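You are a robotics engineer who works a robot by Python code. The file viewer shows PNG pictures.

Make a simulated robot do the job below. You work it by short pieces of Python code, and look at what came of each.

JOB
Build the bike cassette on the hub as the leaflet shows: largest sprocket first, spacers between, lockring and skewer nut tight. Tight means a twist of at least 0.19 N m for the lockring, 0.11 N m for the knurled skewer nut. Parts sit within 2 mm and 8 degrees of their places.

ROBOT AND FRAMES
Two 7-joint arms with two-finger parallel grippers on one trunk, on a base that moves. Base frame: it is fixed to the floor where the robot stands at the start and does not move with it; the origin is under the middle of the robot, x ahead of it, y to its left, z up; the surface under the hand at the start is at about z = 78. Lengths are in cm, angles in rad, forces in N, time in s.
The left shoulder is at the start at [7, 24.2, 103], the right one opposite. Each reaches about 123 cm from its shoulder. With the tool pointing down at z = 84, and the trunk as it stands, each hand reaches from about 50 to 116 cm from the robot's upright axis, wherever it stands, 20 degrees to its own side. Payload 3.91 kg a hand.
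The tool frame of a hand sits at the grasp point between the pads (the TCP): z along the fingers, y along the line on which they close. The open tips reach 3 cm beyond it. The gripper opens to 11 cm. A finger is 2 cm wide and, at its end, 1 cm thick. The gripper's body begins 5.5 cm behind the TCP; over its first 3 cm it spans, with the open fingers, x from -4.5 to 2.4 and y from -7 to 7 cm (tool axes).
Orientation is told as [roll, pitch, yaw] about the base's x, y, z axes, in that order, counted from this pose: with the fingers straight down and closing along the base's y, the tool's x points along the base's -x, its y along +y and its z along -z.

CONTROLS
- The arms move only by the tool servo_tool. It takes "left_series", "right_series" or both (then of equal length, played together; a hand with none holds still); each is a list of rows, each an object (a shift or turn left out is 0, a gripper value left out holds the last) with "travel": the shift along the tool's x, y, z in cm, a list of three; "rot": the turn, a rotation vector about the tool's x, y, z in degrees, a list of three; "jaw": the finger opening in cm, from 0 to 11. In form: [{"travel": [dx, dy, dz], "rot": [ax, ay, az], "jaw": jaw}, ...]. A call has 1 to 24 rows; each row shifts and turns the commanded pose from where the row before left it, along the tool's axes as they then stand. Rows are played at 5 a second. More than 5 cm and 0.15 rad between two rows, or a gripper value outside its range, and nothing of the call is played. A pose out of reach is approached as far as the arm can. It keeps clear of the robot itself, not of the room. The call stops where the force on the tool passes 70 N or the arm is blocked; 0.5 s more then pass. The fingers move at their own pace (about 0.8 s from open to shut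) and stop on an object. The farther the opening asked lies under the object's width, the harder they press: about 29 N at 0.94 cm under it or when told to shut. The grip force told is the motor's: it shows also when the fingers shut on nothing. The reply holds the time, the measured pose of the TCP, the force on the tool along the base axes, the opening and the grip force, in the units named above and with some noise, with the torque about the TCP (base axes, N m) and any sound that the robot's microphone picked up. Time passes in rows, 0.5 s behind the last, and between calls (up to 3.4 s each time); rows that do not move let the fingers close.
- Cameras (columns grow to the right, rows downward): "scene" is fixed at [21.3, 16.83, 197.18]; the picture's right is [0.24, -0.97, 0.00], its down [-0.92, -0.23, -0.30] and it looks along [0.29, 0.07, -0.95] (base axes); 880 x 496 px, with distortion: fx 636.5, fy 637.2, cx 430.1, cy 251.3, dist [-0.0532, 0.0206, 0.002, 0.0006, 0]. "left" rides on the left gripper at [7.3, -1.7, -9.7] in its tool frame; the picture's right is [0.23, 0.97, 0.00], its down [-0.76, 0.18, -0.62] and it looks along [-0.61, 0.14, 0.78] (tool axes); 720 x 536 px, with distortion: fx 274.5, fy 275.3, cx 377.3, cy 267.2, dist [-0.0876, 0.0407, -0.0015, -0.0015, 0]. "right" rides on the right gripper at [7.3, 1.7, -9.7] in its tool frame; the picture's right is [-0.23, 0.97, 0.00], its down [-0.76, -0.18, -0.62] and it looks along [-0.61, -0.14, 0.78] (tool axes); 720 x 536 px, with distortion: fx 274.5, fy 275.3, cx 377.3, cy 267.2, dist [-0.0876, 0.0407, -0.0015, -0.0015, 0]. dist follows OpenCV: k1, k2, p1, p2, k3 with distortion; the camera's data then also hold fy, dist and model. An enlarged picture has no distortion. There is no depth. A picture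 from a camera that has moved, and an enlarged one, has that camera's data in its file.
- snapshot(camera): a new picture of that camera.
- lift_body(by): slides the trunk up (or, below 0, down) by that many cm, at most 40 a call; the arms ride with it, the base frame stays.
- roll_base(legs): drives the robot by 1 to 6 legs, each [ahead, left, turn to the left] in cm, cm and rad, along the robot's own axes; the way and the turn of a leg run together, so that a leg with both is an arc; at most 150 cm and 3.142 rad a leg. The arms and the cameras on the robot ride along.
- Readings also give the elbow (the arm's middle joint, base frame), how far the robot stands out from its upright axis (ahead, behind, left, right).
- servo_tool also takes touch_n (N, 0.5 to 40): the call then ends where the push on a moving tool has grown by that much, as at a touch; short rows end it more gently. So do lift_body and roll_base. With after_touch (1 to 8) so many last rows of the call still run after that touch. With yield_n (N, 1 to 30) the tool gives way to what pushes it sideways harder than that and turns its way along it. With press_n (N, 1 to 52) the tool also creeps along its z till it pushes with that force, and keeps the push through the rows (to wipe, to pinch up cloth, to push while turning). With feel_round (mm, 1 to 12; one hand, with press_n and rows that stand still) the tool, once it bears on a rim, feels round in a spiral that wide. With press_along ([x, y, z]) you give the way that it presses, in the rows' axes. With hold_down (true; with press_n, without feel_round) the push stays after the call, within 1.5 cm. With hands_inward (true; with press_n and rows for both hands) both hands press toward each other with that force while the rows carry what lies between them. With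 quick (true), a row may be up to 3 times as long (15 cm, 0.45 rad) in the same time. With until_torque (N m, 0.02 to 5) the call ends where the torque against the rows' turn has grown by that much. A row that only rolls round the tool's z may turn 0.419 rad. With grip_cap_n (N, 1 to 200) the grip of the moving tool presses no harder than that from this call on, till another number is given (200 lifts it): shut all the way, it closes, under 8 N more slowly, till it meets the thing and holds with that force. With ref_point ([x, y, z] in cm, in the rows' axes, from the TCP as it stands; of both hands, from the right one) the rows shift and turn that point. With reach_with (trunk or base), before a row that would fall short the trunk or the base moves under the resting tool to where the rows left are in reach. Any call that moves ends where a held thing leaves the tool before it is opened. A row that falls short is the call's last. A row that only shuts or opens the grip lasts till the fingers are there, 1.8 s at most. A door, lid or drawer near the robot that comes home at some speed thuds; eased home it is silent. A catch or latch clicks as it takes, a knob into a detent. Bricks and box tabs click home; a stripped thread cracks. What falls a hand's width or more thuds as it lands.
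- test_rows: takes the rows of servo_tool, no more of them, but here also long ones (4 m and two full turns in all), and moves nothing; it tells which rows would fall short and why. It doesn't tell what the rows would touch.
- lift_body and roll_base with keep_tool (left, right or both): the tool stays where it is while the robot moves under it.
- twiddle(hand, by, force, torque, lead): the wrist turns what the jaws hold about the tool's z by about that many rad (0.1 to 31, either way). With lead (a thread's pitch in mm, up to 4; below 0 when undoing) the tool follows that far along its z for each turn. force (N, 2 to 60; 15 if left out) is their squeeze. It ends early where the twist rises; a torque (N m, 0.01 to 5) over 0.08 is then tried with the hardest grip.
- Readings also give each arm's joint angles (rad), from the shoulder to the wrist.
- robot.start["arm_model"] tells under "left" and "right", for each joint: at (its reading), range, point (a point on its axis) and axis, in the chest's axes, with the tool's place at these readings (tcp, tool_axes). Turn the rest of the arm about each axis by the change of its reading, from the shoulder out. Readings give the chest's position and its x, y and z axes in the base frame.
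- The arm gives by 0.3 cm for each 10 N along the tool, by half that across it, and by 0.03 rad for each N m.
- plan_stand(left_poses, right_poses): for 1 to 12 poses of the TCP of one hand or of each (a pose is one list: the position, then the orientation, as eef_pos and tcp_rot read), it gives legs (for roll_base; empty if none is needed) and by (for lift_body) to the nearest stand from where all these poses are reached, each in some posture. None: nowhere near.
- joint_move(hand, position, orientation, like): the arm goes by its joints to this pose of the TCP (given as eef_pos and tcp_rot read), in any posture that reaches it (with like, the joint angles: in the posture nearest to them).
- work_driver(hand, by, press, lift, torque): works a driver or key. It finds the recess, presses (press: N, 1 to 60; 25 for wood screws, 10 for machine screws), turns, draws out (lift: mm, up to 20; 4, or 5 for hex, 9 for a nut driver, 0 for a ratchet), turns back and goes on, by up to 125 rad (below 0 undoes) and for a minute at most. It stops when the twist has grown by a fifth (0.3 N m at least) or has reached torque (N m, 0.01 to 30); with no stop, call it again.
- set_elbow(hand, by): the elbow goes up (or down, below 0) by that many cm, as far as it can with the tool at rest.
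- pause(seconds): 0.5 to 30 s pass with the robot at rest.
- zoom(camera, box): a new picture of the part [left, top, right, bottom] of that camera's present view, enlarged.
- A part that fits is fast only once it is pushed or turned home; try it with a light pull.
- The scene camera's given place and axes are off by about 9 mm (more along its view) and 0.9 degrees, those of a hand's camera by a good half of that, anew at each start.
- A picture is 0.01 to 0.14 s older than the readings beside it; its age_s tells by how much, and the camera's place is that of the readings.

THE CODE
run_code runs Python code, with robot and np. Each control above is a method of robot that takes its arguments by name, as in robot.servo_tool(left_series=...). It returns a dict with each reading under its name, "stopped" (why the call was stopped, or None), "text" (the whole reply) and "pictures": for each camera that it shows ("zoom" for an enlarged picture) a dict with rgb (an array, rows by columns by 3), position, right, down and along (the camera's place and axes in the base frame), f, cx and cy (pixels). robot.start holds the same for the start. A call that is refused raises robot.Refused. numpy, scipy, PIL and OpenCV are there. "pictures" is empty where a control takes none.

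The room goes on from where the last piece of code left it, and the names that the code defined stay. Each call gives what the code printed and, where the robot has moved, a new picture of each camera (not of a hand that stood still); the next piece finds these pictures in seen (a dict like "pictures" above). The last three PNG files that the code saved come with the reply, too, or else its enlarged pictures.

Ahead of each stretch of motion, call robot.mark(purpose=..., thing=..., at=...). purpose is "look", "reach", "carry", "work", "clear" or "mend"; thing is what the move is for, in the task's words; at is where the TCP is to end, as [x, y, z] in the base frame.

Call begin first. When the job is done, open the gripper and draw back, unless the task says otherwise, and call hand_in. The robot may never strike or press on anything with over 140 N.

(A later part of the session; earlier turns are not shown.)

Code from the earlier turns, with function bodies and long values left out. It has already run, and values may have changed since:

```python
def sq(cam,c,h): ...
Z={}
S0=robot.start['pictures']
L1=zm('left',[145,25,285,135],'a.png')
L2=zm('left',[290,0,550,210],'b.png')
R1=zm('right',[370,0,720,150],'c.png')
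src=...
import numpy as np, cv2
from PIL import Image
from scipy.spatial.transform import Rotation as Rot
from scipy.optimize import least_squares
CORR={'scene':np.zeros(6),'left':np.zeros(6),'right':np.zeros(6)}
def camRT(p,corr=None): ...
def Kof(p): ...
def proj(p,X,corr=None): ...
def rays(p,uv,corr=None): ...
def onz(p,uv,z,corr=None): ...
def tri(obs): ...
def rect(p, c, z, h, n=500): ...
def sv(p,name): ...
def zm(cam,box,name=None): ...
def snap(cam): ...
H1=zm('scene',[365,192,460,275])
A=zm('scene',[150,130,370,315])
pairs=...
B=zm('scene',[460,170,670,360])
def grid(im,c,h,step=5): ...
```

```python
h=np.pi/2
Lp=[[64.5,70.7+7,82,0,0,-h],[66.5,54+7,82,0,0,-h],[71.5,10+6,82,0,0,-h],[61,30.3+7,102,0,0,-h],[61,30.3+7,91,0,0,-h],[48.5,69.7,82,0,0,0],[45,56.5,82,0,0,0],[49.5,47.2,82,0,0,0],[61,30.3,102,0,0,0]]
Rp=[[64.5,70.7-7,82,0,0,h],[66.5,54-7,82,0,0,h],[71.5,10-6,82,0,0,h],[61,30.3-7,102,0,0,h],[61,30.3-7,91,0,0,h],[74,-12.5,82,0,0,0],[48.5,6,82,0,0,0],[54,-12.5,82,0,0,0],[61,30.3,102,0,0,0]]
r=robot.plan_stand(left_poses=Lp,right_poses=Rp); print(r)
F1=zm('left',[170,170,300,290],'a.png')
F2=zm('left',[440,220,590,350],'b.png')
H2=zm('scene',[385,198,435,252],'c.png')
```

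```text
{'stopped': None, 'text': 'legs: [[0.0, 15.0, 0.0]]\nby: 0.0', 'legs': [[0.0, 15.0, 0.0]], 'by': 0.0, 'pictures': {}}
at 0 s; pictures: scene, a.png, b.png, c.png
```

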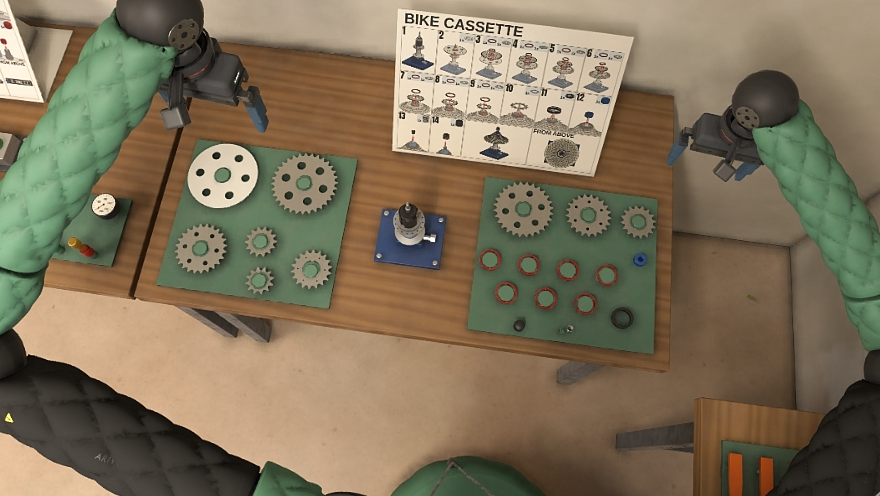

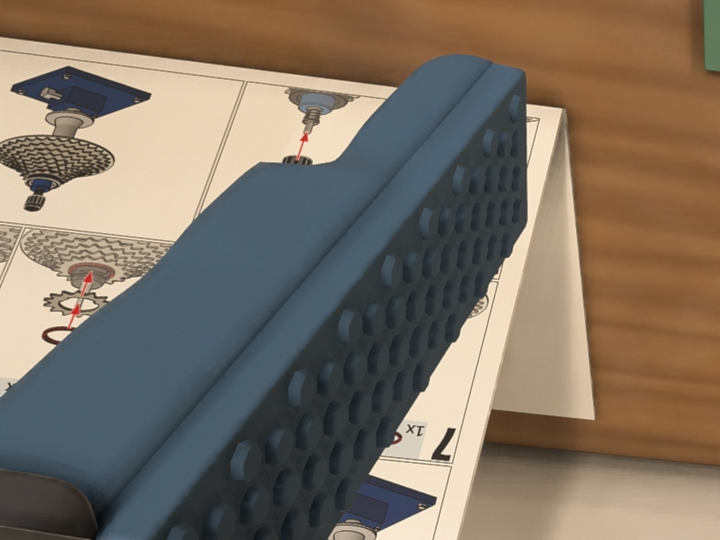

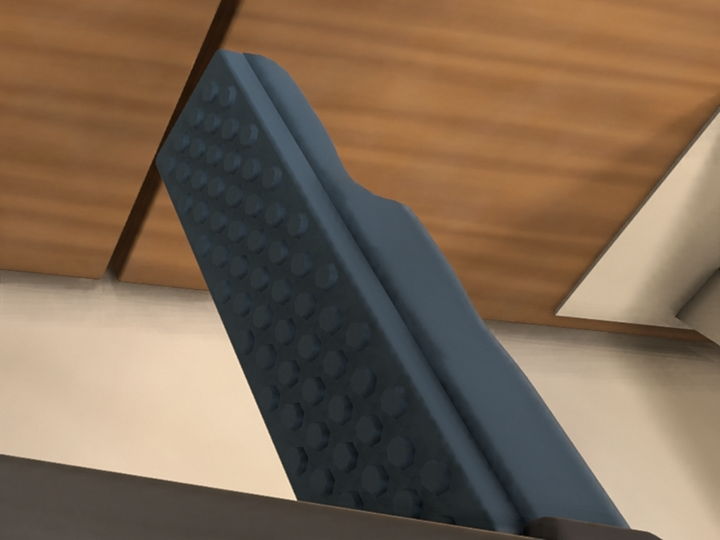

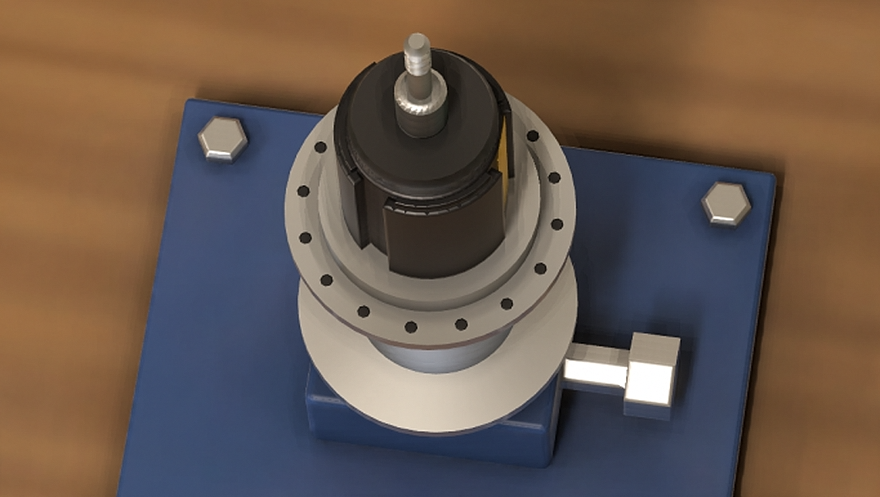

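```python
AM=robot.start['arm_model']
R0=np.diag([-1.,1,-1])
def Rof(rpy): return Rot.from_euler('xyz',rpy).as_matrix()@R0
def rpyof(R): return Rot.from_matrix(R@R0.T).as_euler('xyz')
def fk(hand,q):
    m=AM[hand]; R=np.eye(3); t=np.zeros(3); pts=[]
    for i in range(7):
        a=np.array(m['axis'][i]);a/=np.linalg.norm(a);p=np.array(m['point'][i])
        pts.append(R@p+t)
        Ri=Rot.from_rotvec(a*(q[i]-m['at'][i])).as_matrix()
        t=t+R@(p-Ri@p); R=R@Ri
    return R@np.array(m['tcp'])+t, R@np.array(m['tool_axes']).T, np.array(pts)
def ik(hand,pos,R,chest,q0,w=0.02):
    rg=np.array(AM[hand]['range'])
    def f(q):
        p,Rr,_=fk(hand,q)
        return np.r_[(p+chest-pos),30*Rot.from_matrix(Rr@R.T).as_rotvec(),w*(q-q0), 0.3*((q-rg.mean(1))/(rg[:,1]-rg[:,0])*2)**5]
    s=least_squares(f,np.clip(q0,rg[:,0]+.01,rg[:,1]-.01),bounds=(rg[:,0],rg[:,1]))
    q=s.x; e=np.linalg.norm(s.fun[:6]); mar=np.minimum(q-rg[:,0],rg[:,1]-q)
    return q,e,mar,fk(hand,q)[2][3]+chest
np.set_printoptions(precision=3,suppress=True,linewidth=170)
for by,bz in [(30,0),(30,10)]:
    print('base y',by,'lift',bz)
    chest=np.array([0.9,by,103+bz])
    for hand,P in (('left',Lp),('right',Rp)):
        for p in P:
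            q,e,mar,el=ik(hand,np.array(p[:3]),Rof(p[3:]),chest,np.array(AM[hand]['at']))
            print(hand,np.array(p),'err %.2f'%e,'q',q.round(2),'minmar %.2f j%d'%(mar.min(),mar.argmin()),'elbow',el.round(0))
```

```text
base y 30 lift 0
left [64.5   77.7   82.     0.     0.    -1.571] err 0.00 q [ 1.63  1.34 -1.7   2.01  1.56 -1.51 -0.9 ] minmar 0.50 j5 elbow [ 23. 106. 104.]
left [66.5   61.    82.     0.     0.    -1.571] err 0.00 q [ 1.68  1.08 -1.76  2.06  1.58 -1.47 -0.6 ] minmar 0.45 j3 elbow [ 36. 100. 106.]
left [71.5   16.    82.     0.     0.    -1.571] err 0.00 q [ 1.69  0.25 -1.77  1.68  1.68 -1.39 -0.16] minmar 0.62 j5 elbow [ 60.  64. 110.]
left [ 61.     37.3   102.      0.      0.     -1.571] err 0.00 q [ 2.07  0.68 -1.79  2.08  1.97 -1.48 -0.23] minmar 0.44 j3 elbow [ 46.  85. 124.]
left [61.    37.3   91.     0.     0.    -1.571] err 0.00 q [ 1.88  0.69 -1.79  2.13  1.77 -1.43 -0.17] minmar 0.38 j3 elbow [ 49.  86. 116.]
left [48.5 69.7 82.   0.   0.   0. ] err 0.00 q [ 1.54  1.48 -1.6   2.41  1.53 -1.53  0.93] minmar 0.11 j3 elbow [ 16. 108. 103.]
left [45.  56.5 82.   0.   0.   0. ] err 1.08 q [ 1.66  1.22 -1.74  2.51  1.55 -1.5   1.29] minmar 0.00 j3 elbow [ 29. 103. 105.]
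left [49.5 47.2 82.   0.   0.   0. ] err 0.01 q [ 1.71  0.96 -1.79  2.44  1.55 -1.44  1.47] minmar 0.08 j3 elbow [ 41.  96. 107.]
left [ 61.   30.3 102.    0.    0.    0. ] err 0.00 q [ 2.05  0.55 -1.76  2.02  1.98 -1.46  1.41] minmar 0.49 j3 elbow [ 50.  79. 125.]
right [64.5   63.7   82.     0.     0.     1.571] err 0.00 q [ 1.65 -0.09 -1.71  1.48  1.67 -1.44 -0.01] minmar 0.31 j1 elbow [ 60.  14. 107.]
right [66.5   47.    82.     0.     0.     1.571] err 0.00 q [ 1.69  0.21 -1.76  1.75  1.67 -1.39 -0.05] minmar 0.61 j1 elbow [ 60.  -2. 109.]
right [71.5    4.    82.     0.     0.     1.571] err 0.00 q [ 1.68  0.94 -1.76  1.95  1.6  -1.46 -0.57] minmar 0.55 j5 elbow [ 42. -36. 106.]
right [ 61.     23.3   102.      0.      0.      1.571] err 0.00 q [ 2.06  0.66 -1.77  2.07  1.96 -1.49 -0.22] minmar 0.44 j3 elbow [ 47. -25. 124.]
right [61.    23.3   91.     0.     0.     1.571] err 0.00 q [ 1.87  0.67 -1.78  2.12  1.77 -1.44 -0.15] minmar 0.39 j3 elbow [ 50. -25. 116.]
right [ 74.  -12.5  82.    0.    0.    0. ] err 0.00 q [ 1.66  1.13 -1.73  1.83  1.59 -1.49  0.7 ] minmar 0.52 j5 elbow [ 34. -42. 105.]
right [48.5  6.  82.   0.   0.   0. ] err 0.01 q [ 1.68  1.12 -1.76  2.47  1.54 -1.48  1.34] minmar 0.04 j3 elbow [ 34. -42. 105.]
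right [ 54.  -12.5  82.    0.    0.    0. ] err 0.00 q [ 1.55  1.43 -1.6   2.28  1.54 -1.54  0.85] minmar 0.23 j3 elbow [ 18. -48. 103.]
right [ 61.   30.3 102.    0.    0.    0. ] err 0.00 q [ 2.04  0.53 -1.75  2.01  1.97 -1.46  1.43] minmar 0.50 j3 elbow [ 50. -18. 125.]
base y 30 lift 10
left [64.5   77.7   82.     0.     0.    -1.571] err 0.00 q [ 1.38  1.32 -1.6   1.98  1.45 -1.4  -0.9 ] minmar 0.53 j3 elbow [ 24. 105. 110.]
left [66.5   61.    82.     0.     0.    -1.571] err 0.00 q [ 1.46  1.07 -1.69  2.03  1.43 -1.4  -0.59] minmar 0.48 j3 elbow [ 36. 100. 110.]
left [71.5   16.    82.     0.     0.    -1.571] err 0.00 q [ 1.53  0.25 -1.76  1.66  1.53 -1.37 -0.15] minmar 0.63 j5 elbow [ 60.  64. 111.]
left [ 61.     37.3   102.      0.      0.     -1.571] err 0.00 q [ 1.9   0.69 -1.79  2.13  1.79 -1.43 -0.17] minmar 0.38 j3 elbow [ 49.  86. 127.]
left [61.    37.3   91.     0.     0.    -1.571] err 0.00 q [ 1.69  0.69 -1.78  2.14  1.59 -1.4  -0.13] minmar 0.37 j3 elbow [ 51.  86. 118.]
left [48.5 69.7 82.   0.   0.   0. ] err 0.00 q [ 1.24  1.45 -1.54  2.37  1.34 -1.4   0.94] minmar 0.14 j3 elbow [ 17. 107. 110.]
left [45.  56.5 82.   0.   0.   0. ] err 0.01 q [ 1.37  1.21 -1.7   2.5   1.28 -1.44  1.31] minmar 0.01 j3 elbow [ 29. 103. 108.]
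left [49.5 47.2 82.   0.   0.   0. ] err 0.00 q [ 1.46  0.95 -1.77  2.4   1.32 -1.43  1.47] minmar 0.11 j3 elbow [ 41.  96. 109.]
left [ 61.   30.3 102.    0.    0.    0. ] err 0.00 q [ 1.89  0.55 -1.78  2.07  1.81 -1.41  1.47] minmar 0.44 j3 elbow [ 53.  79. 128.]
right [64.5   63.7   82.     0.     0.     1.571] err 0.00 q [ 1.48 -0.1  -1.71  1.45  1.5  -1.43 -0.01] minmar 0.31 j1 elbow [ 60.  14. 108.]
right [66.5   47.    82.     0.     0.     1.571] err 0.00 q [ 1.53  0.2  -1.76  1.72  1.51 -1.38 -0.04] minmar 0.60 j1 elbow [ 61.  -2. 111.]
right [71.5    4.    82.     0.     0.     1.571] err 0.00 q [ 1.48  0.93 -1.7   1.92  1.45 -1.41 -0.56] minmar 0.59 j3 elbow [ 42. -36. 109.]
right [ 61.     23.3   102.      0.      0.      1.571] err 0.00 q [ 1.89  0.67 -1.78  2.12  1.79 -1.44 -0.16] minmar 0.39 j3 elbow [ 50. -25. 127.]
right [61.    23.3   91.     0.     0.     1.571] err 0.00 q [ 1.69  0.67 -1.78  2.13  1.58 -1.41 -0.12] minmar 0.38 j3 elbow [ 51. -25. 118.]
right [ 74.  -12.5  82.    0.    0.    0. ] err 0.00 q [ 1.44  1.11 -1.64  1.8   1.47 -1.41  0.7 ] minmar 0.60 j5 elbow [ 34. -41. 109.]
right [48.5  6.  82.   0.   0.   0. ] err 0.00 q [ 1.4   1.11 -1.71  2.43  1.31 -1.45  1.34] minmar 0.08 j3 elbow [ 34. -41. 108.]
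right [ 54.  -12.5  82.    0.    0.    0. ] err 0.00 q [ 1.25  1.41 -1.5   2.25  1.38 -1.42  0.85] minmar 0.26 j3 elbow [ 19. -47. 109.]
right [ 61.   30.3 102.    0.    0.    0. ] err 0.00 q [ 1.89  0.53 -1.77  2.06  1.8  -1.42  1.49] minmar 0.45 j3 elbow [ 53. -19. 128.]
at 0 s; pictures: none, as the robot has not moved
```

```python
from scipy.ndimage import map_coordinates, gaussian_filter
def look(cam,X,h,full=None,hz=0):
    full=full or snap(cam)
    X=np.array(X,float); a=np.linspace(0,2*np.pi,16,endpoint=False)
    P=np.vstack([X+np.c_[h*np.cos(a),h*np.sin(a),0*a+s] for s in (-hz,hz)])
    uv=proj(full,P); H,W=full['rgb'].shape[:2]
    lo=np.clip(uv.min(0),0,[W,H]); hi=np.clip(uv.max(0),0,[W,H])
    if (hi-lo).min()<8: return None
    return zm(cam,[lo[0],lo[1],hi[0],hi[1]])
def samp(p,X,img):
    uv=proj(p,X); H,W=img.shape[:2]
    ok=(uv[...,0]>1)&(uv[...,0]<W-2)&(uv[...,1]>1)&(uv[...,1]<H-2)
    v=map_coordinates(img,[uv[...,1],uv[...,0]],order=1,mode='nearest')
    return v,ok
def redness(p,s=0.7):
    im=p['rgb'].astype(float); im=gaussian_filter(im,(s,s,0))
    return (im[...,0]-im[...,1])/(im[...,0]+im[...,1]+10)
def radial_edges(p,img,c,z,r0,r1,thr,sign,n=720,first=True):
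    th=np.arange(n)*2*np.pi/n; r=np.arange(r0,r1,0.01)
    X=np.stack([c[0]+np.cos(th)[:,None]*r,c[1]+np.sin(th)[:,None]*r,np.full((n,len(r)),z)],-1)
    v,ok=samp(p,X,img); v=(v-thr)*sign
    out=[]
    for i in range(n):
        if not ok[i].all(): continue
        k=np.where((v[i,:-1]<0)&(v[i,1:]>=0))[0]
        if len(k)==0: continue
        k=k[0] if first else k[-1]
        rr=r[k]+0.01*(-v[i,k])/(v[i,k+1]-v[i,k])
        out.append((c[0]+rr*np.cos(th[i]),c[1]+rr*np.sin(th[i])))
    return np.array(out).reshape(-1,2)
def fit_ring(E,c,N=0,K=3,fs=0.02):
    def res(x):
        d=E-x[:2]; th=np.arctan2(d[:,1],d[:,0]); r=np.hypot(*d.T)
        m=x[2]+(sum(x[4+k]*np.cos((k+1)*N*(th-x[3])) for k in range(K)) if N else 0)
        return r-m
    d=E-np.array(c[:2]); r=np.hypot(*d.T); th=np.arctan2(d[:,1],d[:,0])
    x0=[c[0],c[1],np.median(r)]
    if N: x0+=[np.angle(np.sum((r-r.mean())*np.exp(1j*N*th)))/N,0.2]+[0]*(K-1)
    s=least_squares(res,x0,loss='soft_l1',f_scale=0.1); s=least_squares(res,s.x,loss='cauchy',f_scale=fs)
    return s.x,float(np.median(np.abs(s.fun))),len(E)
GE={'disc':(0,7.2,(63.3,70.8)),'L32':(32,6.7,(65.6,54.0)),'R28':(28,5.9,(70.8,10.1)),'L24':(24,5.1,(47.5,69.7)),'R21':(21,4.5,(72.6,-2.7)),'L18':(18,3.9,(48.8,47.3)),'R16':(16,3.5,(73.7,-12.6)),'L14':(14,3.1,(51.7,58.6)),'L12':(12,2.75,(44.1,56.3))}
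def gear(p,name,c,z,thr=-0.03):
    N,Ro,_=GE[name]; img=redness(p); c=np.array(c[:2],float)
    for it in range(3):
        E=radial_edges(p,img,c,z,max(Ro-(1.1 if it==0 else .9),1.85),Ro+(0.7 if it==0 else .3),thr,-1)
        x,e,n=fit_ring(E,c,N); c=x[:2]
    return x,e,n
full=snap('scene'); SC={}
for k,(N,Ro,c) in GE.items():
    p=look('scene',[*c,79.5],Ro+.8,full); SC[k]=p
    x,e,n=gear(p,k,c,79.5); print(k,x,'ph %.1f'%(np.degrees(x[3]) if N else 0),round(e,3),n)
SP={'s1':(58.9,14.3),'s2':(59.7,6.8),'s3':(60.5,-0.7),'s4':(61.3,-8.2),'s5':(53.2,9.9),'s6':(54,2.4),'s7':(54.8,-5.2),'lock':(53.8,-12.4),'cap':(66,-14),'spring':(49.3,-3.1),'nut':(47.7,6.2)}
for k,c in SP.items(): SC[k]=look('scene',[*c,79.5],3.5,full)
SC['hub']=H2; SC['hubbase']=H1
ims=[rect(SC[k],gear(SC[k],k,GE[k][2],79.5)[0][:2],79.5,2.6,330) for k in list(GE)[1:]]
ims.append(rect(SC['spring'],SP['spring'],79.5,2.6,330))
sv(np.vstack([np.hstack(ims[i:i+3]) for i in (0,3,6)]),'a.png')
for nm,uv in {'BL':(393,150),'BR':(595,177)}.items(): print(nm,onz(full,uv,78))
for z in (90,95,100): print(z,onz(full,(398,9),z),onz(full,(634,37),z))
```

```text
disc [63.264 70.726  7.192] ph 0.0 0.009 720
L32 [65.569 54.001  6.375  0.061  0.342  0.051 -0.002] ph 3.5 0.019 717
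R28 [70.749 10.072  5.573  0.069  0.345  0.049 -0.005] ph 4.0 0.018 715
L24 [47.459 69.641  4.779  0.103  0.345  0.056 -0.   ] ph 5.9 0.015 720
R21 [72.608 -2.735  4.166  0.032  0.346  0.055 -0.002] ph 1.9 0.016 720
L18 [48.672 47.253  3.573 -0.157  0.346  0.059  0.002] ph -9.0 0.01 720
R16 [ 73.653 -12.61    3.158  -0.11    0.346   0.06    0.001] ph -6.3 0.012 720
L14 [51.634 58.556  2.764  0.042  0.346  0.062  0.003] ph 2.4 0.011 720
L12 [44.09  56.287  2.368 -0.07   0.347  0.063  0.004] ph -4.0 0.008 720
BL [77.69  38.819 78.   ]
BR [81.858 -2.919 78.   ]
90 [103.007  43.929  90.   ] [108.135  -3.67   90.   ]
95 [99.195 42.665 95.   ] [104.084  -2.714  95.   ]
100 [ 95.383  41.401 100.   ] [100.034  -1.758 100.   ]
at 0 s; pictures: a.png
```

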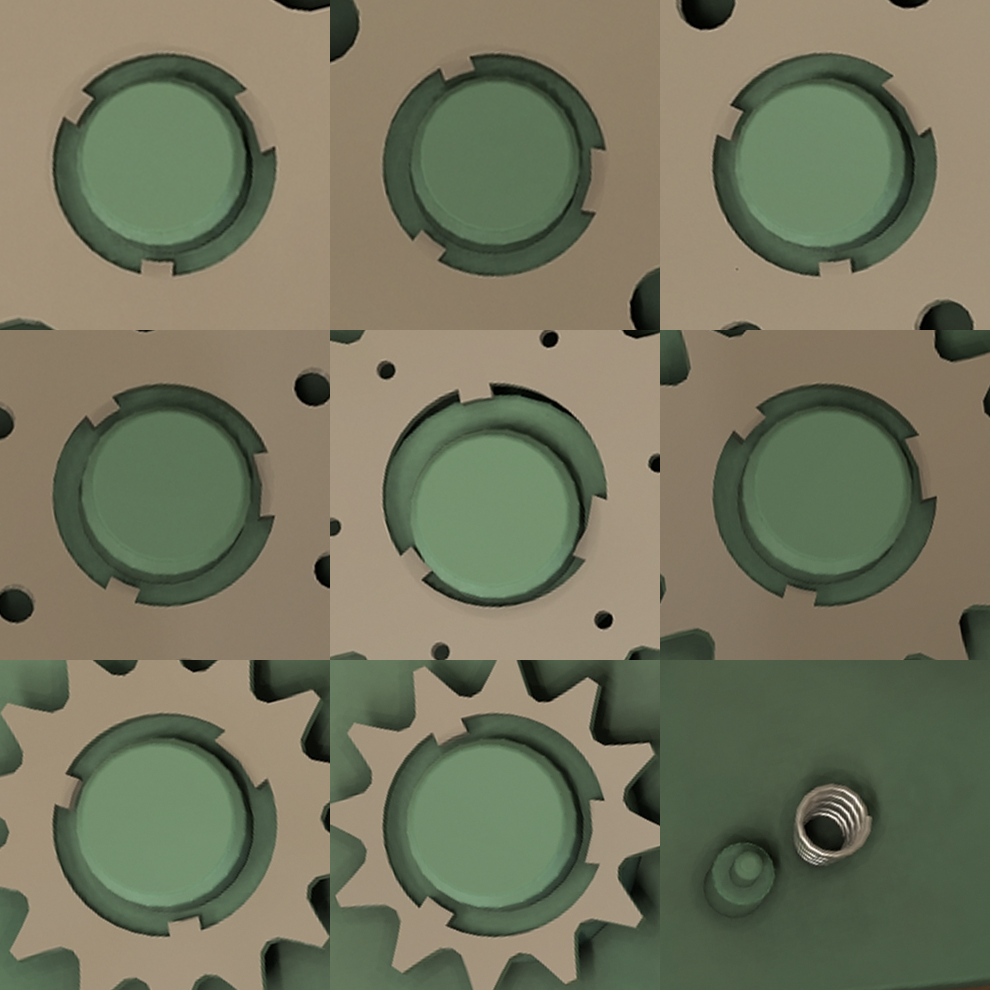

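```python
KEY={'L32':-64.0,'R28':-98.9,'L24':-54.1,'R21':-83.8,'L18':-109.0,'R16':-73.8,'L14':-49.0,'L12':-94.0}
ST={}
def upd(r,show=True):
    ST.update({k:v for k,v in r.items() if k not in('pictures',)})
    if show:
        s='t %.1f stopped=%s'%(r.get('time',-1),r.get('stopped'))
        for hd in('left','right'):
            if hd+'_eef_pos' in r:
                s+='\n %s pos %s rpy %s F %s M %s w %.2f g %.1f'%(hd,np.array(r[hd+'_eef_pos']),np.degrees(r[hd+'_tcp_rot']).round(1),np.array(r[hd+'_wrist_force']),np.array(r[hd+'_moment']),r[hd+'_width'],r[hd+'_grip_force'])
        print(s)
    return r
robot.mark(purpose='reach',thing='white disc',at=[54.3,80.3,122.8])
r=upd(robot.roll_base(legs=[[-5,25,0]]))
print(r['text'])
```

```text
t 2.7 stopped=None
 left pos [ 53.9   80.15 122.82] rpy [-0.1  0.2  0.2] F [0.5 0.  0.1] M [ 0.02 -0.02  0.01] w 11.00 g 0.1
 right pos [75.85  6.3  99.77] rpy [-0.1  0.1  0.2] F [-0.4  0.4 -0.2] M [ 0.04  0.   -0.01] w 11.01 g 0.1
time: 2.7
left_eef_pos: [53.9, 80.15, 122.82]
left_tcp_rot: [-0.001, 0.003, 0.003]
left_wrist_force: [0.5, 0.0, 0.1]
left_moment: [0.02, -0.02, 0.01]
left_width: 11.0
left_grip_force: 0.1
left_joint angles: [2.611, 1.258, -2.04, 1.775, 1.981, -2.019, 0.538]
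left_elbow: [13.08, 99.58, 119.14]
right_eef_pos: [75.85, 6.3, 99.77]
right_tcp_rot: [-0.001, 0.001, 0.003]
right_wrist_force: [-0.4, 0.4, -0.2]
right_moment: [0.04, 0.0, -0.01]
right_width: 11.01
right_grip_force: 0.1
right_joint angles: [1.422, 0.653, -1.042, 1.679, 1.487, -2.014, 0.976]
right_elbow: [46.75, -29.41, 98.25]
trunk travel left (down, up): [-47.5, 46.5]
robot x, y, heading: [-5.15, 25.31, 0.008]
stands out: [87.5, 27.0, 83.6, 64.1]
chest position: [-4.26, 25.13, 103.0]
chest axes: [[1.0, 0.0036, -0.0085], [-0.0036, 1.0, -0.0021], [0.0085, 0.0021, 1.0]]
at 3 s; pictures: scene, right, left
```

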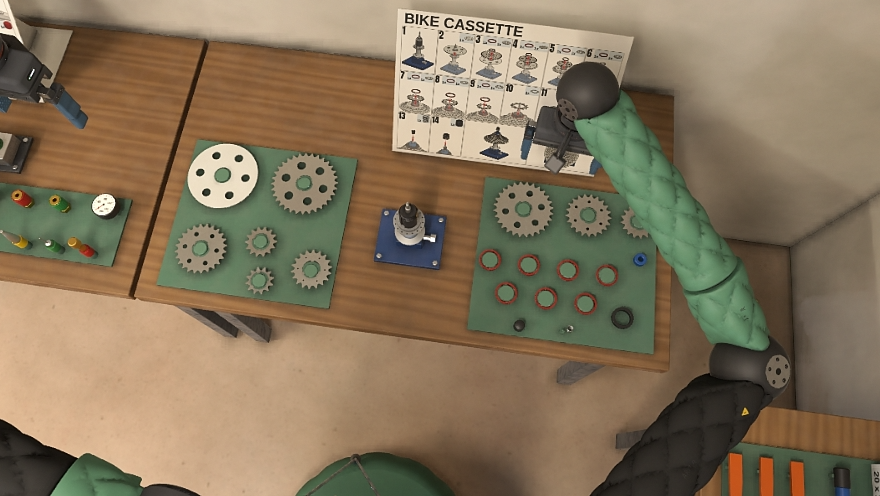

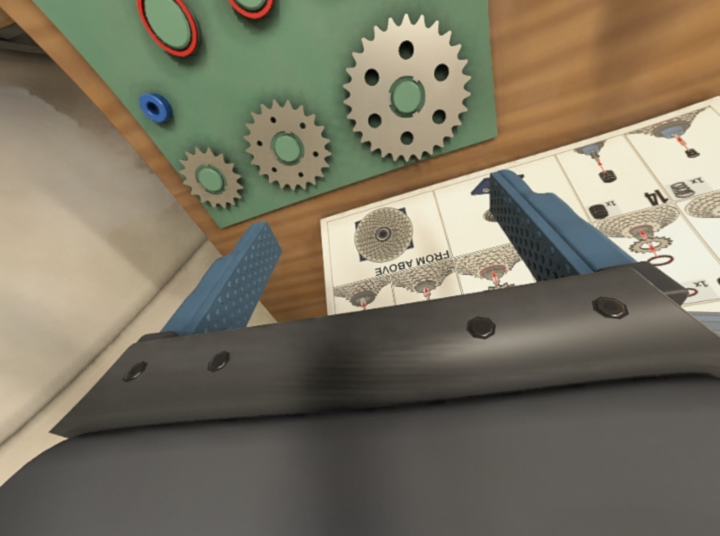

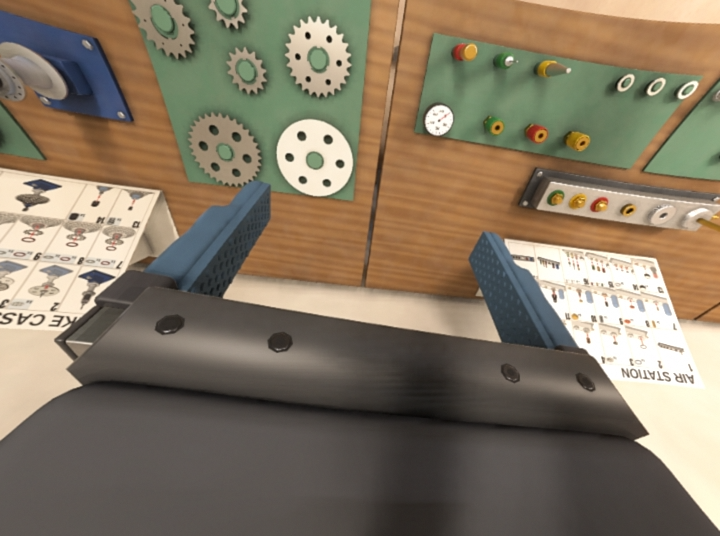

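```python
OBS=[]   # (tag, picture, name, uv)
PZ=79.5
POS={k:np.array([*gear(SC[k],k,GE[k][2],PZ)[0][:2],PZ]) for k in GE}
def addobs(tag,p,name,X):
    q={k:v for k,v in p.items() if k!='rgb'}
    OBS.append(dict(tag=tag,p=q,name=name,uv=proj(p,np.array(X,float))))
for k in GE: addobs('sc',SC[k],k,POS[k])
def coarse(p,name,c,z,search=3):
    N,Ro,_=GE[name]; h=Ro+search+1; n=int(h*2/0.1)
    im=rect(p,c,z,h,n).astype(np.float32); m=((im[...,0]-im[...,1])/(im[...,0]+im[...,1]+10)>-0.03).astype(np.float32)*2-1
    m[im.sum(2)==0]=0
    k=int((Ro+.8)/0.1); g=np.arange(-k,k+1)*(2*h/n); rr=np.hypot(*np.meshgrid(g,g))
    T=np.where(rr<1.5,-1,np.where(rr<Ro-.4,1,np.where(rr<Ro+.7,-1,0))).astype(np.float32)
    s=cv2.matchTemplate(m,T,cv2.TM_CCORR); i,j=np.unravel_index(s.argmax(),s.shape)
    return np.array([c[0]+h-(i+k+.5)*2*h/n,c[1]+h-(j+k+.5)*2*h/n])
VIEW={}
def obs_gears(tag,cam,names,full=None,search=3,pics=None,mar=2.0):
    full=full or snap(cam); ims=[]
    for k in names:
        X=POS[k]; uv=proj(full,X)
        p=pics or look(cam,X,GE[k][1]+mar,full)
        if p is None: continue
        try:
            c=coarse(p,k,X[:2],X[2],search) if search else X[:2]
            x,e,n=gear(p,k,c,X[2])
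        except Exception as ex: print(k,'fail',ex); continue
        print(tag,k,x[:3],'ph %.2f'%(np.degrees(x[3]) if GE[k][0] else 0),'e %.3f n %d'%(e,n))
        VIEW[tag,k]=(p,x)
        if e<0.04 and n>400: addobs(tag,p,k,[x[0],x[1],X[2]])
obs_gears('l0','left',['disc','L32','L24','L14','L18'],full=S0['left'],pics=L2)
obs_gears('r0','right',['R16'],full=S0['right'],pics=R1)
obs_gears('l1','left',['disc','L32','L24','L14','L18'])
obs_gears('r1','right',['R28','R21','R16'])
sv(np.hstack([rect(VIEW['r1',k][0],VIEW['r1',k][1][:2],PZ,GE[k][1]+1,450) for k in('R28','R21')]),'a.png')
```

```text
l0 disc [65.312 70.768  7.347] ph 0.00 e 0.011 n 624
l0 L32 [67.425 53.854  6.544] ph 3.03 e 0.013 n 704
l0 L24 [49.279 69.772  4.968] ph 5.36 e 0.017 n 720
l0 L14 [53.397 58.54   2.921] ph 1.88 e 0.018 n 720
l0 L18 [50.291 47.161  3.723] ph -9.39 e 0.017 n 570
r0 R16 [ 75.264 -12.788   3.301] ph -6.49 e 0.018 n 720
l1 disc [65.298 70.574  7.277] ph 0.00 e 0.004 n 634
l1 L32 [67.423 53.684  6.469] ph 3.11 e 0.016 n 688
l1 L24 [49.289 69.502  4.867] ph 5.57 e 0.011 n 677
l1 L14 [53.395 58.312  2.818] ph 2.03 e 0.011 n 720
l1 L18 [50.29  46.937  3.609] ph -9.34 e 0.013 n 529
r1 R28 [72.294 10.018  5.765] ph 3.69 e 0.016 n 720
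r1 R21 [74.121 -3.078  4.279] ph 1.44 e 0.015 n 720
r1 R16 [ 75.128 -13.113   3.227] ph -6.90 e 0.016 n 679
at 3 s; pictures: a.png
```

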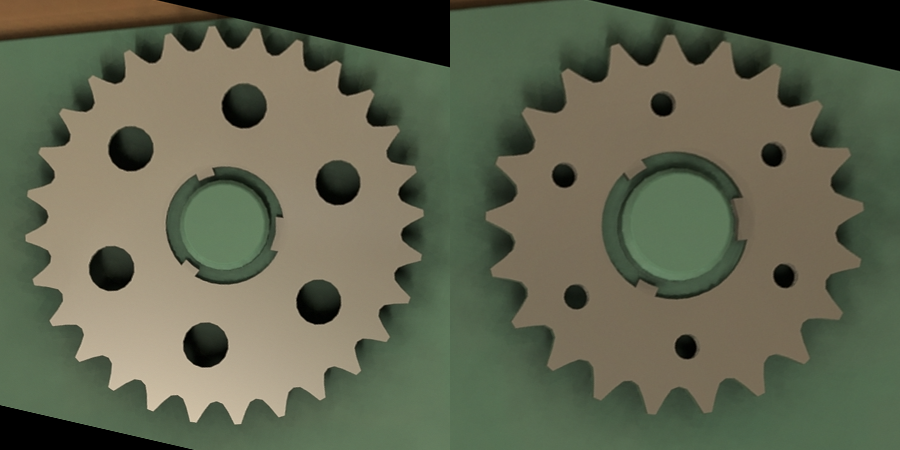

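```python
from scipy.spatial.transform import Slerp
from scipy.interpolate import PchipInterpolator
def Ryaw(d): return Rof([0,0,np.radians(d)])
def cur(hd): return np.array(ST[hd+'_eef_pos'],float),Rof(ST[hd+'_tcp_rot'])
def path(hd,wps,start=None,rad=3.0):
    # dense path through waypoints (pos,R,jaw), corners rounded
    p0,Rs=start or cur(hd); j0=min(11,ST[hd+'_width'])
    P=[p0];RR=[Rs];J=[None]
    for w in wps:
        P.append(np.array(w[0],float)); RR.append(w[1] if w[1] is not None else RR[-1]); J.append(w[2] if len(w)>2 else None)
    seg=[max(np.linalg.norm(P[i+1]-P[i]),33*Rot.from_matrix(RR[i].T@RR[i+1]).magnitude(),1e-4) for i in range(len(wps))]
    s=np.r_[0,np.cumsum(seg)]; sl=Slerp(s,Rot.from_matrix(RR)); P=np.array(P)
    def lin(u): return np.array([np.interp(u,s,P[:,k]) for k in range(3)]).T
    Jv=[j0]
    for j in J[1:]: Jv.append(Jv[-1] if j is None else j)
    hasj=any(j is not None for j in J)
    def f(u):
        w=min(rad,u,s[-1]-u); w=max(w,0)
        return lin(u+np.linspace(-w,w,21)).mean(0),sl(np.clip(u,0,s[-1])).as_matrix(),(float(np.interp(u,s,Jv)) if hasj else None)
    return f,s[-1],(p0,Rs)
def ease(n,a=0.25):
    t=(np.arange(n)+.5)/n; v=np.minimum(1,np.minimum(t,1-t)/a+0.15); return np.cumsum(v)/v.sum()
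def torows(poses,start):
    p,R=start; rows=[]
    for q,Q,j in poses:
        row={'travel':(R.T@(q-p)).round(4).tolist(),'rot':np.degrees(Rot.from_matrix(R.T@Q).as_rotvec()).round(4).tolist()}
        if j is not None: row['jaw']=round(float(np.clip(j,0,11)),3)
        rows.append(row); p,R=q,Q
    return rows
CMD={}
def plan(left=None,right=None,step=4.6,n=None,start={},rad=3.0):
    F={hd:path(hd,w,start.get(hd),rad) for hd,w in(('left',left),('right',right)) if w}
    L=max(v[1] for v in F.values())
    if n is None:
        n=1
        while L*np.diff(np.r_[0,ease(n)]).max()>step: n+=1
    u=ease(n)
    return {hd+'_series':torows([f(x*l) for x in u],st) for hd,(f,l,st) in F.items()}
def go(left=None,right=None,step=4.6,n=None,start={},rad=3.0,show=True,**kw):
    ser=plan(left,right,step,n,start,rad); N=len(next(iter(ser.values())))
    for i in range(0,N,24):
        r=robot.servo_tool(**{k:v[i:i+24] for k,v in ser.items()},**kw)
        upd(r,False)
        if r['stopped']: break
    for hd,w in(('left',left),('right',right)):
        if w: CMD[hd]=(np.array(w[-1][0],float),w[-1][1])
    if show: print('rows',N); upd(r)
    return r
Lw=[([60,81,110],Ryaw(-55),9)]; Rw=[([67,21,106],Ryaw(60),11)]
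print(robot.test_rows(**plan(Lw,Rw))['text'])
robot.mark(purpose='reach',thing='white disc',at=[67,21,106])
r=go(Lw,Rw); print(r['text'])
```

```text
every row is in reach
rows 10
t 6.5 stopped=None
 left pos [ 59.86  81.1  110.16] rpy [ -0.1  -0.3 -54.8] F [-0.2  0.7 -0.3] M [ 0.   -0.01 -0.02] w 9.03 g 0.1
 right pos [ 67.01  20.82 106.27] rpy [-0.2 -0.1 60. ] F [-0.4  0.3  0.4] M [-0.01  0.    0.01] w 11.01 g 0.1
time: 6.5
left_eef_pos: [59.86, 81.1, 110.16]
left_tcp_rot: [-0.001, -0.006, -0.957]
left_wrist_force: [-0.2, 0.7, -0.3]
left_moment: [0.0, -0.01, -0.02]
left_width: 9.03
left_grip_force: 0.1
left_joint angles: [2.417, 1.288, -2.056, 1.801, 1.859, -1.834, -0.466]
left_elbow: [15.11, 100.31, 115.69]
right_eef_pos: [67.01, 20.82, 106.27]
right_tcp_rot: [-0.003, -0.002, 1.048]
right_wrist_force: [-0.4, 0.3, 0.4]
right_moment: [-0.01, 0.0, 0.01]
right_width: 11.01
right_grip_force: 0.1
right_joint angles: [1.784, 0.562, -1.4, 1.796, 1.805, -1.796, 0.232]
right_elbow: [48.72, -25.0, 113.56]
left joints allow a turn about the tool's z of: [2.443, -3.491]
right joints allow a turn about the tool's z of: [2.793, -3.142]
trunk travel left (down, up): [-47.5, 46.5]
robot x, y, heading: [-5.15, 25.3, 0.008]
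stands out: [78.7, 27.0, 84.3, 57.9]
chest position: [-4.3, 25.15, 102.79]
chest axes: [[1.0, 0.0035, -0.0085], [-0.0035, 1.0, -0.0029], [0.0085, 0.003, 1.0]]
at 6 s; pictures: scene, right, left
```

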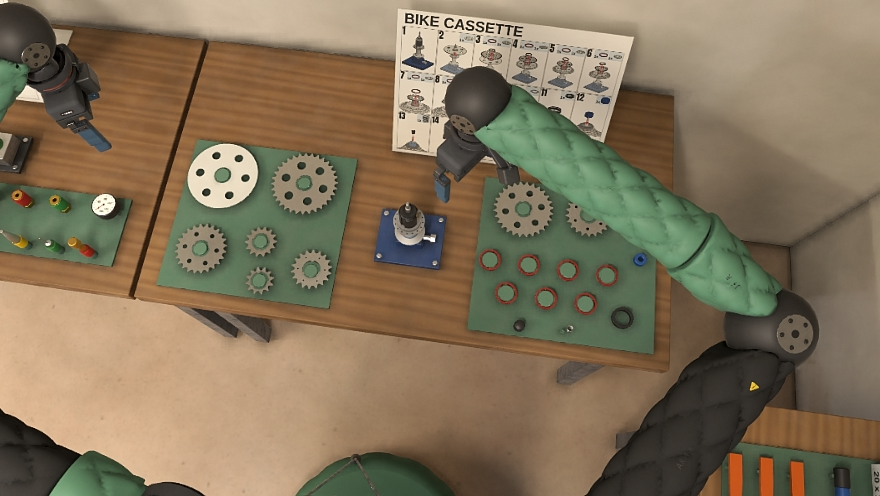

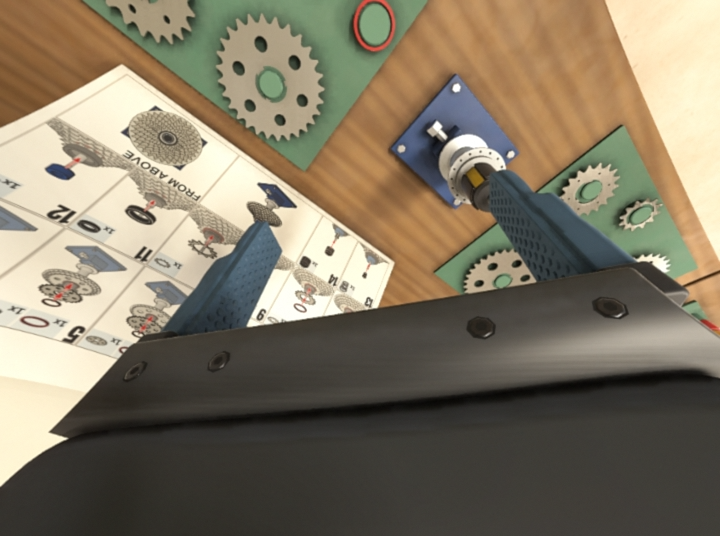

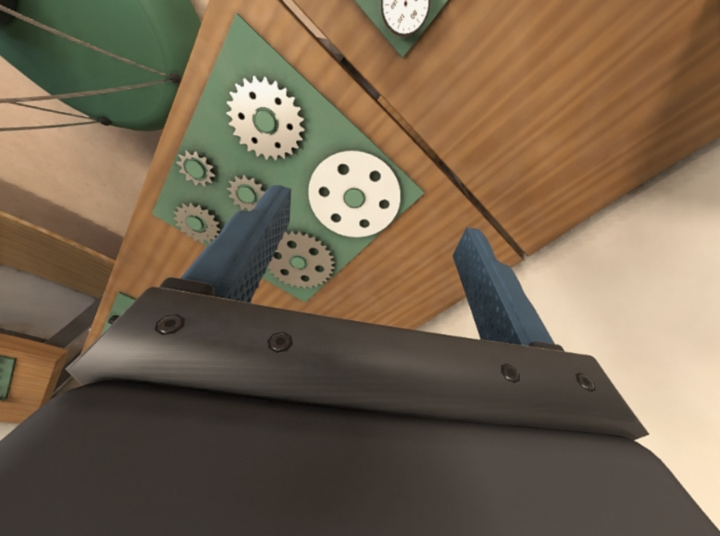

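```python
for k in POS: POS[k]=POS[k]+[1.7,-0.2,0.15]
fl=snap('left'); fr=snap('right')
obs_gears('l2','left',['disc','L24','L12','L18'],fl,search=1.5,mar=1.5)
obs_gears('r2','right',['R28','L18','L12'],fr,search=1.5,mar=1.5)
HR2=zm('right',[425,125,515,215],'a.png')
HR2b=zm('right',[380,65,540,215],'b.png')
S1R2=look('right',[60.6,14.1,79.7],3.5,fr); sv(S1R2,'c.png')
```

```text
l2 disc [65.561 70.978  7.23 ] ph 0.00 e 0.006 n 720
l2 L24 [49.624 69.889  4.835] ph 5.63 e 0.017 n 720
l2 L12 [46.133 56.565  2.38 ] ph -4.31 e 0.011 n 720
l2 L18 [50.654 47.583  3.566] ph -9.27 e 0.015 n 654
r2 R28 [72.399  9.028  5.661] ph 3.80 e 0.010 n 714
r2 L18 [49.915 47.155  3.702] ph -9.03 e 0.024 n 658
r2 L12 [45.134 56.576  2.468] ph -3.97 e 0.017 n 720
at 6 s; pictures: a.png, b.png, c.png
```

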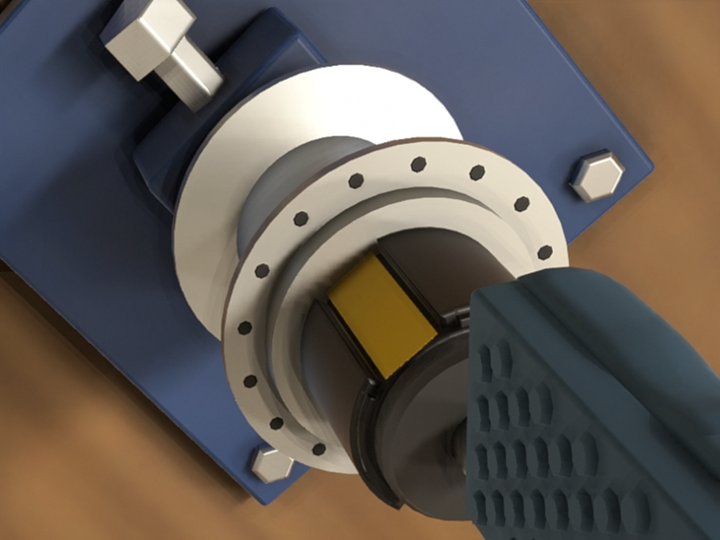

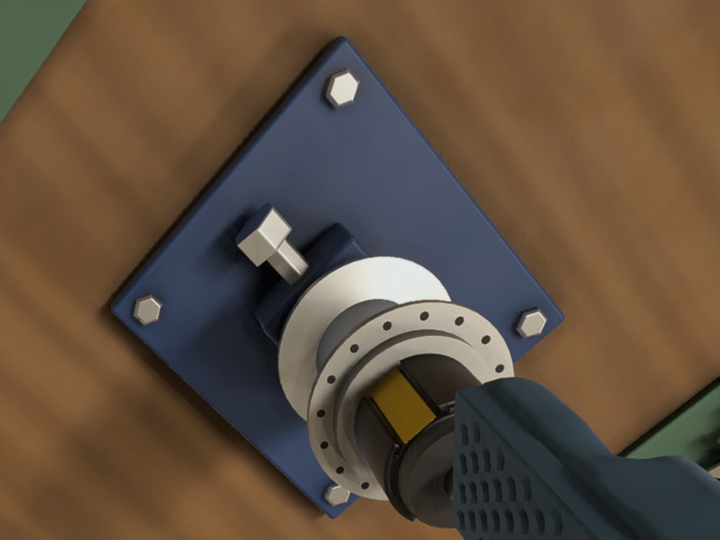

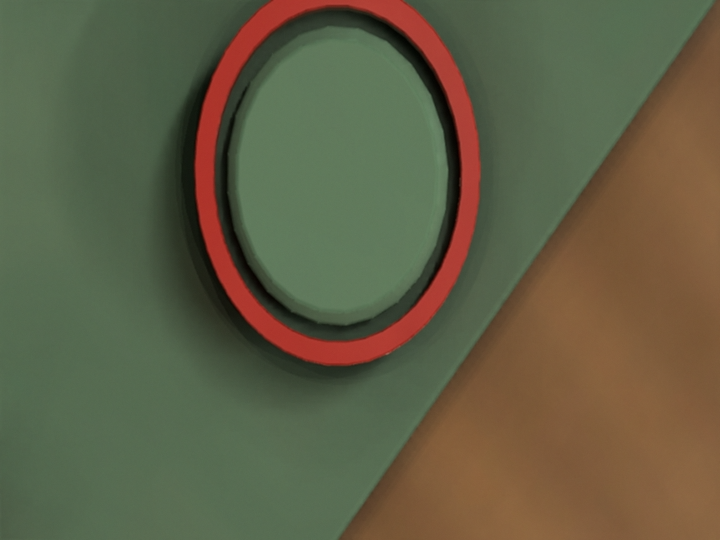

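```python
def adduv(tag,p,name,uv):
    OBS.append(dict(tag=tag,p={k:v for k,v in p.items() if k!='rgb'},name=name,uv=np.array(uv,float)))
def dot(p,uv,r=11):
    g=p['rgb'].astype(float).mean(2); u,v=uv
    for it in range(3):
        yy,xx=np.mgrid[int(v)-r:int(v)+r+2,int(u)-r:int(u)+r+2]; pa=g[yy,xx]; d=np.hypot(xx-u,yy-v)
        lo=np.percentile(pa[d<r/3],30); hi=np.percentile(pa[(d<r)&(d>r-2)],40)
        w=np.clip(((hi-pa)/(hi-lo)-.3)/.4,0,1)*(d<r); u,v=(w*xx).sum()/w.sum(),(w*yy).sum()/w.sum()
    return np.array([u,v])
FH={'sc':(H2,[(320,147),(302,191),(305,238),(326,280),(363,311),(411,327),(461,324),(507,303),(540,268),(557,224),(554,177),(532,135)],10),
    'l0':(L1,[(193,233),(218,214),(252,211),(291,225),(327,254),(355,292),(370,333),(372,372),(359,401),(335,417),(303,419)],8),
    'r2':(HR2,[(545,252),(521,204),(477,172),(418,164),(356,181),(301,218),(262,271),(245,328),(250,381),(276,423),(319,449)],12)}
for t,(p,l,r) in FH.items():
    U=np.array([dot(p,u,r) for u in l]); X=onz(p,U,89.5); x,e,n=fit_ring(X[:,:2],X.mean(0))
    print(t,x,e,np.degrees(np.arctan2(X[:,1]-x[1],X[:,0]-x[0])).round(1))
    an=np.degrees(np.arctan2(X[:,1]-x[1],X[:,0]-x[0]))
    FH[t]=(p,U,an)
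for nm,p in (('F1',F1),('F2',F2)):
    pos=np.array(robot.start['left_eef_pos']);R=Rof(robot.start['left_tcp_rot'])
    s=-1 if nm=='F1' else 1
    print(nm,proj(p,np.array([pos+R@[x,s*5.5,3] for x in(1,-1)])))
```

```text
sc [59.332 30.257  2.502] 0.0024967368135009327 [  73.7   96.1  118.5  141.   163.5 -173.9 -151.3 -128.8 -106.3  -84.   -61.5  -39.2]
l0 [61.052 30.637  2.488] 0.00288915715271143 [-129.4 -151.8 -174.2  163.2  140.6  118.    95.5   73.1   50.7   28.4    6. ]
r2 [61.217 29.188  2.51 ] 0.0037278693527329487 [ 163.2 -174.2 -151.5 -128.9 -106.3  -83.9  -61.3  -39.2  -16.7    5.8   28.4]
F1 [[538.597  96.899]
 [539.609 251.776]]
F2 [[207.934  59.944]
 [145.413 174.762]]
at 6 s; pictures: none, as the robot has not moved
```

```python
for t,(p,U,an) in FH.items():
    for u,a in zip(U,an): adduv(t,p,'fh%d'%(int(round((a-5.9)/22.5))%16),u)
for nm,uv in {'bFL':(284,125),'bNL':(240,379),'bNR':(575,424.5),'bFR':(611,167)}.items(): adduv('sc',H1,nm,uv)
for nm,uv in {'bFL':(602,459),'bNL':(565,153),'bNR':(211.5,95)}.items(): adduv('l0',L1,nm,uv)
for nm,uv in {'bFR':(146.5,311),'bNR':(342,90),'bNL':(533.5,323)}.items(): adduv('r2',HR2b,nm,uv)
def BA(show=True,skip=()):
    O=[o for o in OBS if o['tag'] not in skip]
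    names=sorted({o['name'] for o in O if not o['name'].startswith('fh')}); tags=sorted({o['tag'] for o in O if o['tag']!='sc'})
    cams=['scene','left','right']
    def grp(n): return 'gear' if n in GE and n!='disc' else 'bolt' if n[0]=='b' else 'sp' if (n[0]=='s' and n[1].isdigit()) else n
    groups=sorted({grp(n) for n in names})
    x0=[np.concatenate([CORR[c] for c in cams]),np.zeros(6*len(tags)),[61,30,89.5,2.5,np.radians(5.9)]]
    x0.append([79.5]*len(groups))
    for n in names:
        o=[o for o in O if o['name']==n][0]; x0.append(onz(o['p'],o['uv'],79.5)[:2])
    x0=np.concatenate(x0)
    def unpack(x):
        C=dict(zip(cams,x[:18].reshape(3,6))); i=18
        V=dict(zip(tags,x[i:i+6*len(tags)].reshape(-1,6))); i+=6*len(tags)
        hb=x[i:i+5]; i+=5
        gz=dict(zip(groups,x[i:i+len(groups)])); i+=len(groups)
        P={n:np.r_[x[i+2*k:i+2*k+2],gz[grp(n)]] for k,n in enumerate(names)}
        for k in range(16):
            a=hb[4]+k*np.pi/8; P['fh%d'%k]=np.array([hb[0]+hb[3]*np.cos(a),hb[1]+hb[3]*np.sin(a),hb[2]])
        return C,V,hb,P
    pre=[]
    for o in O:
        R,t=camRT(o['p'],np.zeros(6)); _,D=rays(o['p'],o['uv'],np.zeros(6)); pre.append((R,t,R.T@D[0]))
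    def res(x):
        C,V,hb,P=unpack(x); out=[]
        cc={tg:None for tg in tags+['sc']}
        for o,(R,t,d) in zip(O,pre):
            if cc[o['tag']] is None:
                c=C[o['p']['cam']]+V.get(o['tag'],0); cc[o['tag']]=(c[:3],Rot.from_rotvec(c[3:]).as_matrix())
            ct,cR=cc[o['tag']]
            v=cR.T@(R.T@(P[o['name']]-t)-ct); sg=0.03 if o['name'][0]=='b' else 0.02
            out.append((v-d*(v@d))/sg)
        pr=[C['scene']/([.6]*3+[.01]*3),C['left']/([.35]*3+[.006]*3),C['right']/([.35]*3+[.006]*3)]
        for tg in tags: pr.append(V[tg]/(([.3]*3+[.004]*3) if tg in('l0','r0') else ([.03]*3+[.001]*3)))
        return np.concatenate(out+pr)
    s=least_squares(res,x0,loss='soft_l1',x_scale='jac'); C,V,hb,P=unpack(s.x)
    sd=np.sqrt(np.diag(np.linalg.inv(s.jac.T@s.jac)))
    for c in cams: CORR[c]=C[c]
    if show:
        for i,c in enumerate(cams): print(c,C[c][:3],np.degrees(C[c][3:]),'sd',sd[6*i:6*i+3],np.degrees(sd[6*i+3:6*i+6]))
        for tg in tags: print(tg,V[tg][:3],np.degrees(V[tg][3:]))
        i=18+6*len(tags); print('hub',hb,np.degrees(hb[4]),sd[i:i+5])
        print({n:P[n].round(2).tolist() for n in names})
        e=np.linalg.norm(s.fun[:3*len(O)].reshape(-1,3),axis=1); print('worst',[(O[i]['tag'],O[i]['name'],round(e[i],1)) for i in np.argsort(-e)[:6]])
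    return hb,P,V
hb,P,V=BA()
```

```text
scene [ 0.846 -0.562 -0.04 ] [0.724 0.036 0.17 ] sd [0.316 0.297 0.315] [0.128 0.137 0.091]
left [-0.094  0.067  0.034] [-0.442  0.089 -0.377] sd [0.134 0.214 0.249] [0.13  0.133 0.102]
right [0.179 0.594 0.886] [ 0.131 -0.54  -0.374] sd [0.093 0.223 0.247] [0.147 0.109 0.109]
l0 [-0.085 -0.014  0.028] [-0.122 -0.008 -0.03 ]
l1 [ 0.    -0.004  0.01 ] [ 0.008  0.024 -0.01 ]
l2 [ 0.     0.005 -0.01 ] [-0.009 -0.021  0.005]
r0 [ 0.01  -0.144 -0.109] [ 0.051  0.007 -0.004]
r1 [-0.005  0.001  0.005] [-0.005  0.006 -0.016]
r2 [ 0.006  0.002 -0.001] [ 0.006 -0.015  0.009]
hub [61.97  30.002 88.661  2.542  0.103] 5.908379464536115 [0.057 0.068 0.32  0.006 0.002]
{'L12': [46.42, 56.03, 79.78], 'L14': [54.02, 58.32, 79.78], 'L18': [51.01, 46.97, 79.78], 'L24': [49.86, 69.45, 79.78], 'L32': [68.06, 53.75, 79.78], 'R16': [75.92, -13.19, 79.78], 'R21': [74.91, -3.27, 79.78], 'R28': [73.1, 9.59, 79.78], 'bFL': [65.89, 35.96, 79.38], 'bFR': [67.05, 25.01, 79.38], 'bNL': [56.93, 35.02, 79.38], 'bNR': [58.08, 24.07, 79.38], 'disc': [65.82, 70.6, 79.76]}
worst [('r2', 'fh13', np.float64(2.4)), ('r2', 'bNL', np.float64(1.9)), ('sc', 'bNL', np.float64(1.4)), ('sc', 'fh13', np.float64(1.4)), ('sc', 'bFL', np.float64(1.2)), ('l0', 'bFL', np.float64(1.1))]
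at 6 s; pictures: none, as the robot has not moved
```

```python
def tipviews(hd):
    full=snap(hd); pos,R=cur(hd); w=ST[hd+'_width']; out=[]
    for s in(-1,1):
        X=pos+R@[0,s*w/2,3]; uv=proj(full,X)
        p=zm(hd,[uv[0]-40,uv[1]-30,uv[0]+40,uv[1]+30]); p['tool']=(pos,R,w,s)
        out.append(p); print(hd,s,proj(p,np.array([pos+R@[x,s*w/2,3] for x in(1,-1)])).round(0).tolist())
    return out
TL=tipviews('left'); TR=tipviews('right')
sv(np.hstack([p['rgb'] for p in TL]),'a.png'); sv(np.hstack([p['rgb'] for p in TR]),'b.png')
```

```text
left -1 [[369.0, 109.0], [353.0, 421.0]]
left 1 [[422.0, 136.0], [289.0, 395.0]]
right -1 [[290.0, 131.0], [439.0, 403.0]]
right 1 [[357.0, 99.0], [351.0, 435.0]]
at 6 s; pictures: a.png, b.png
```

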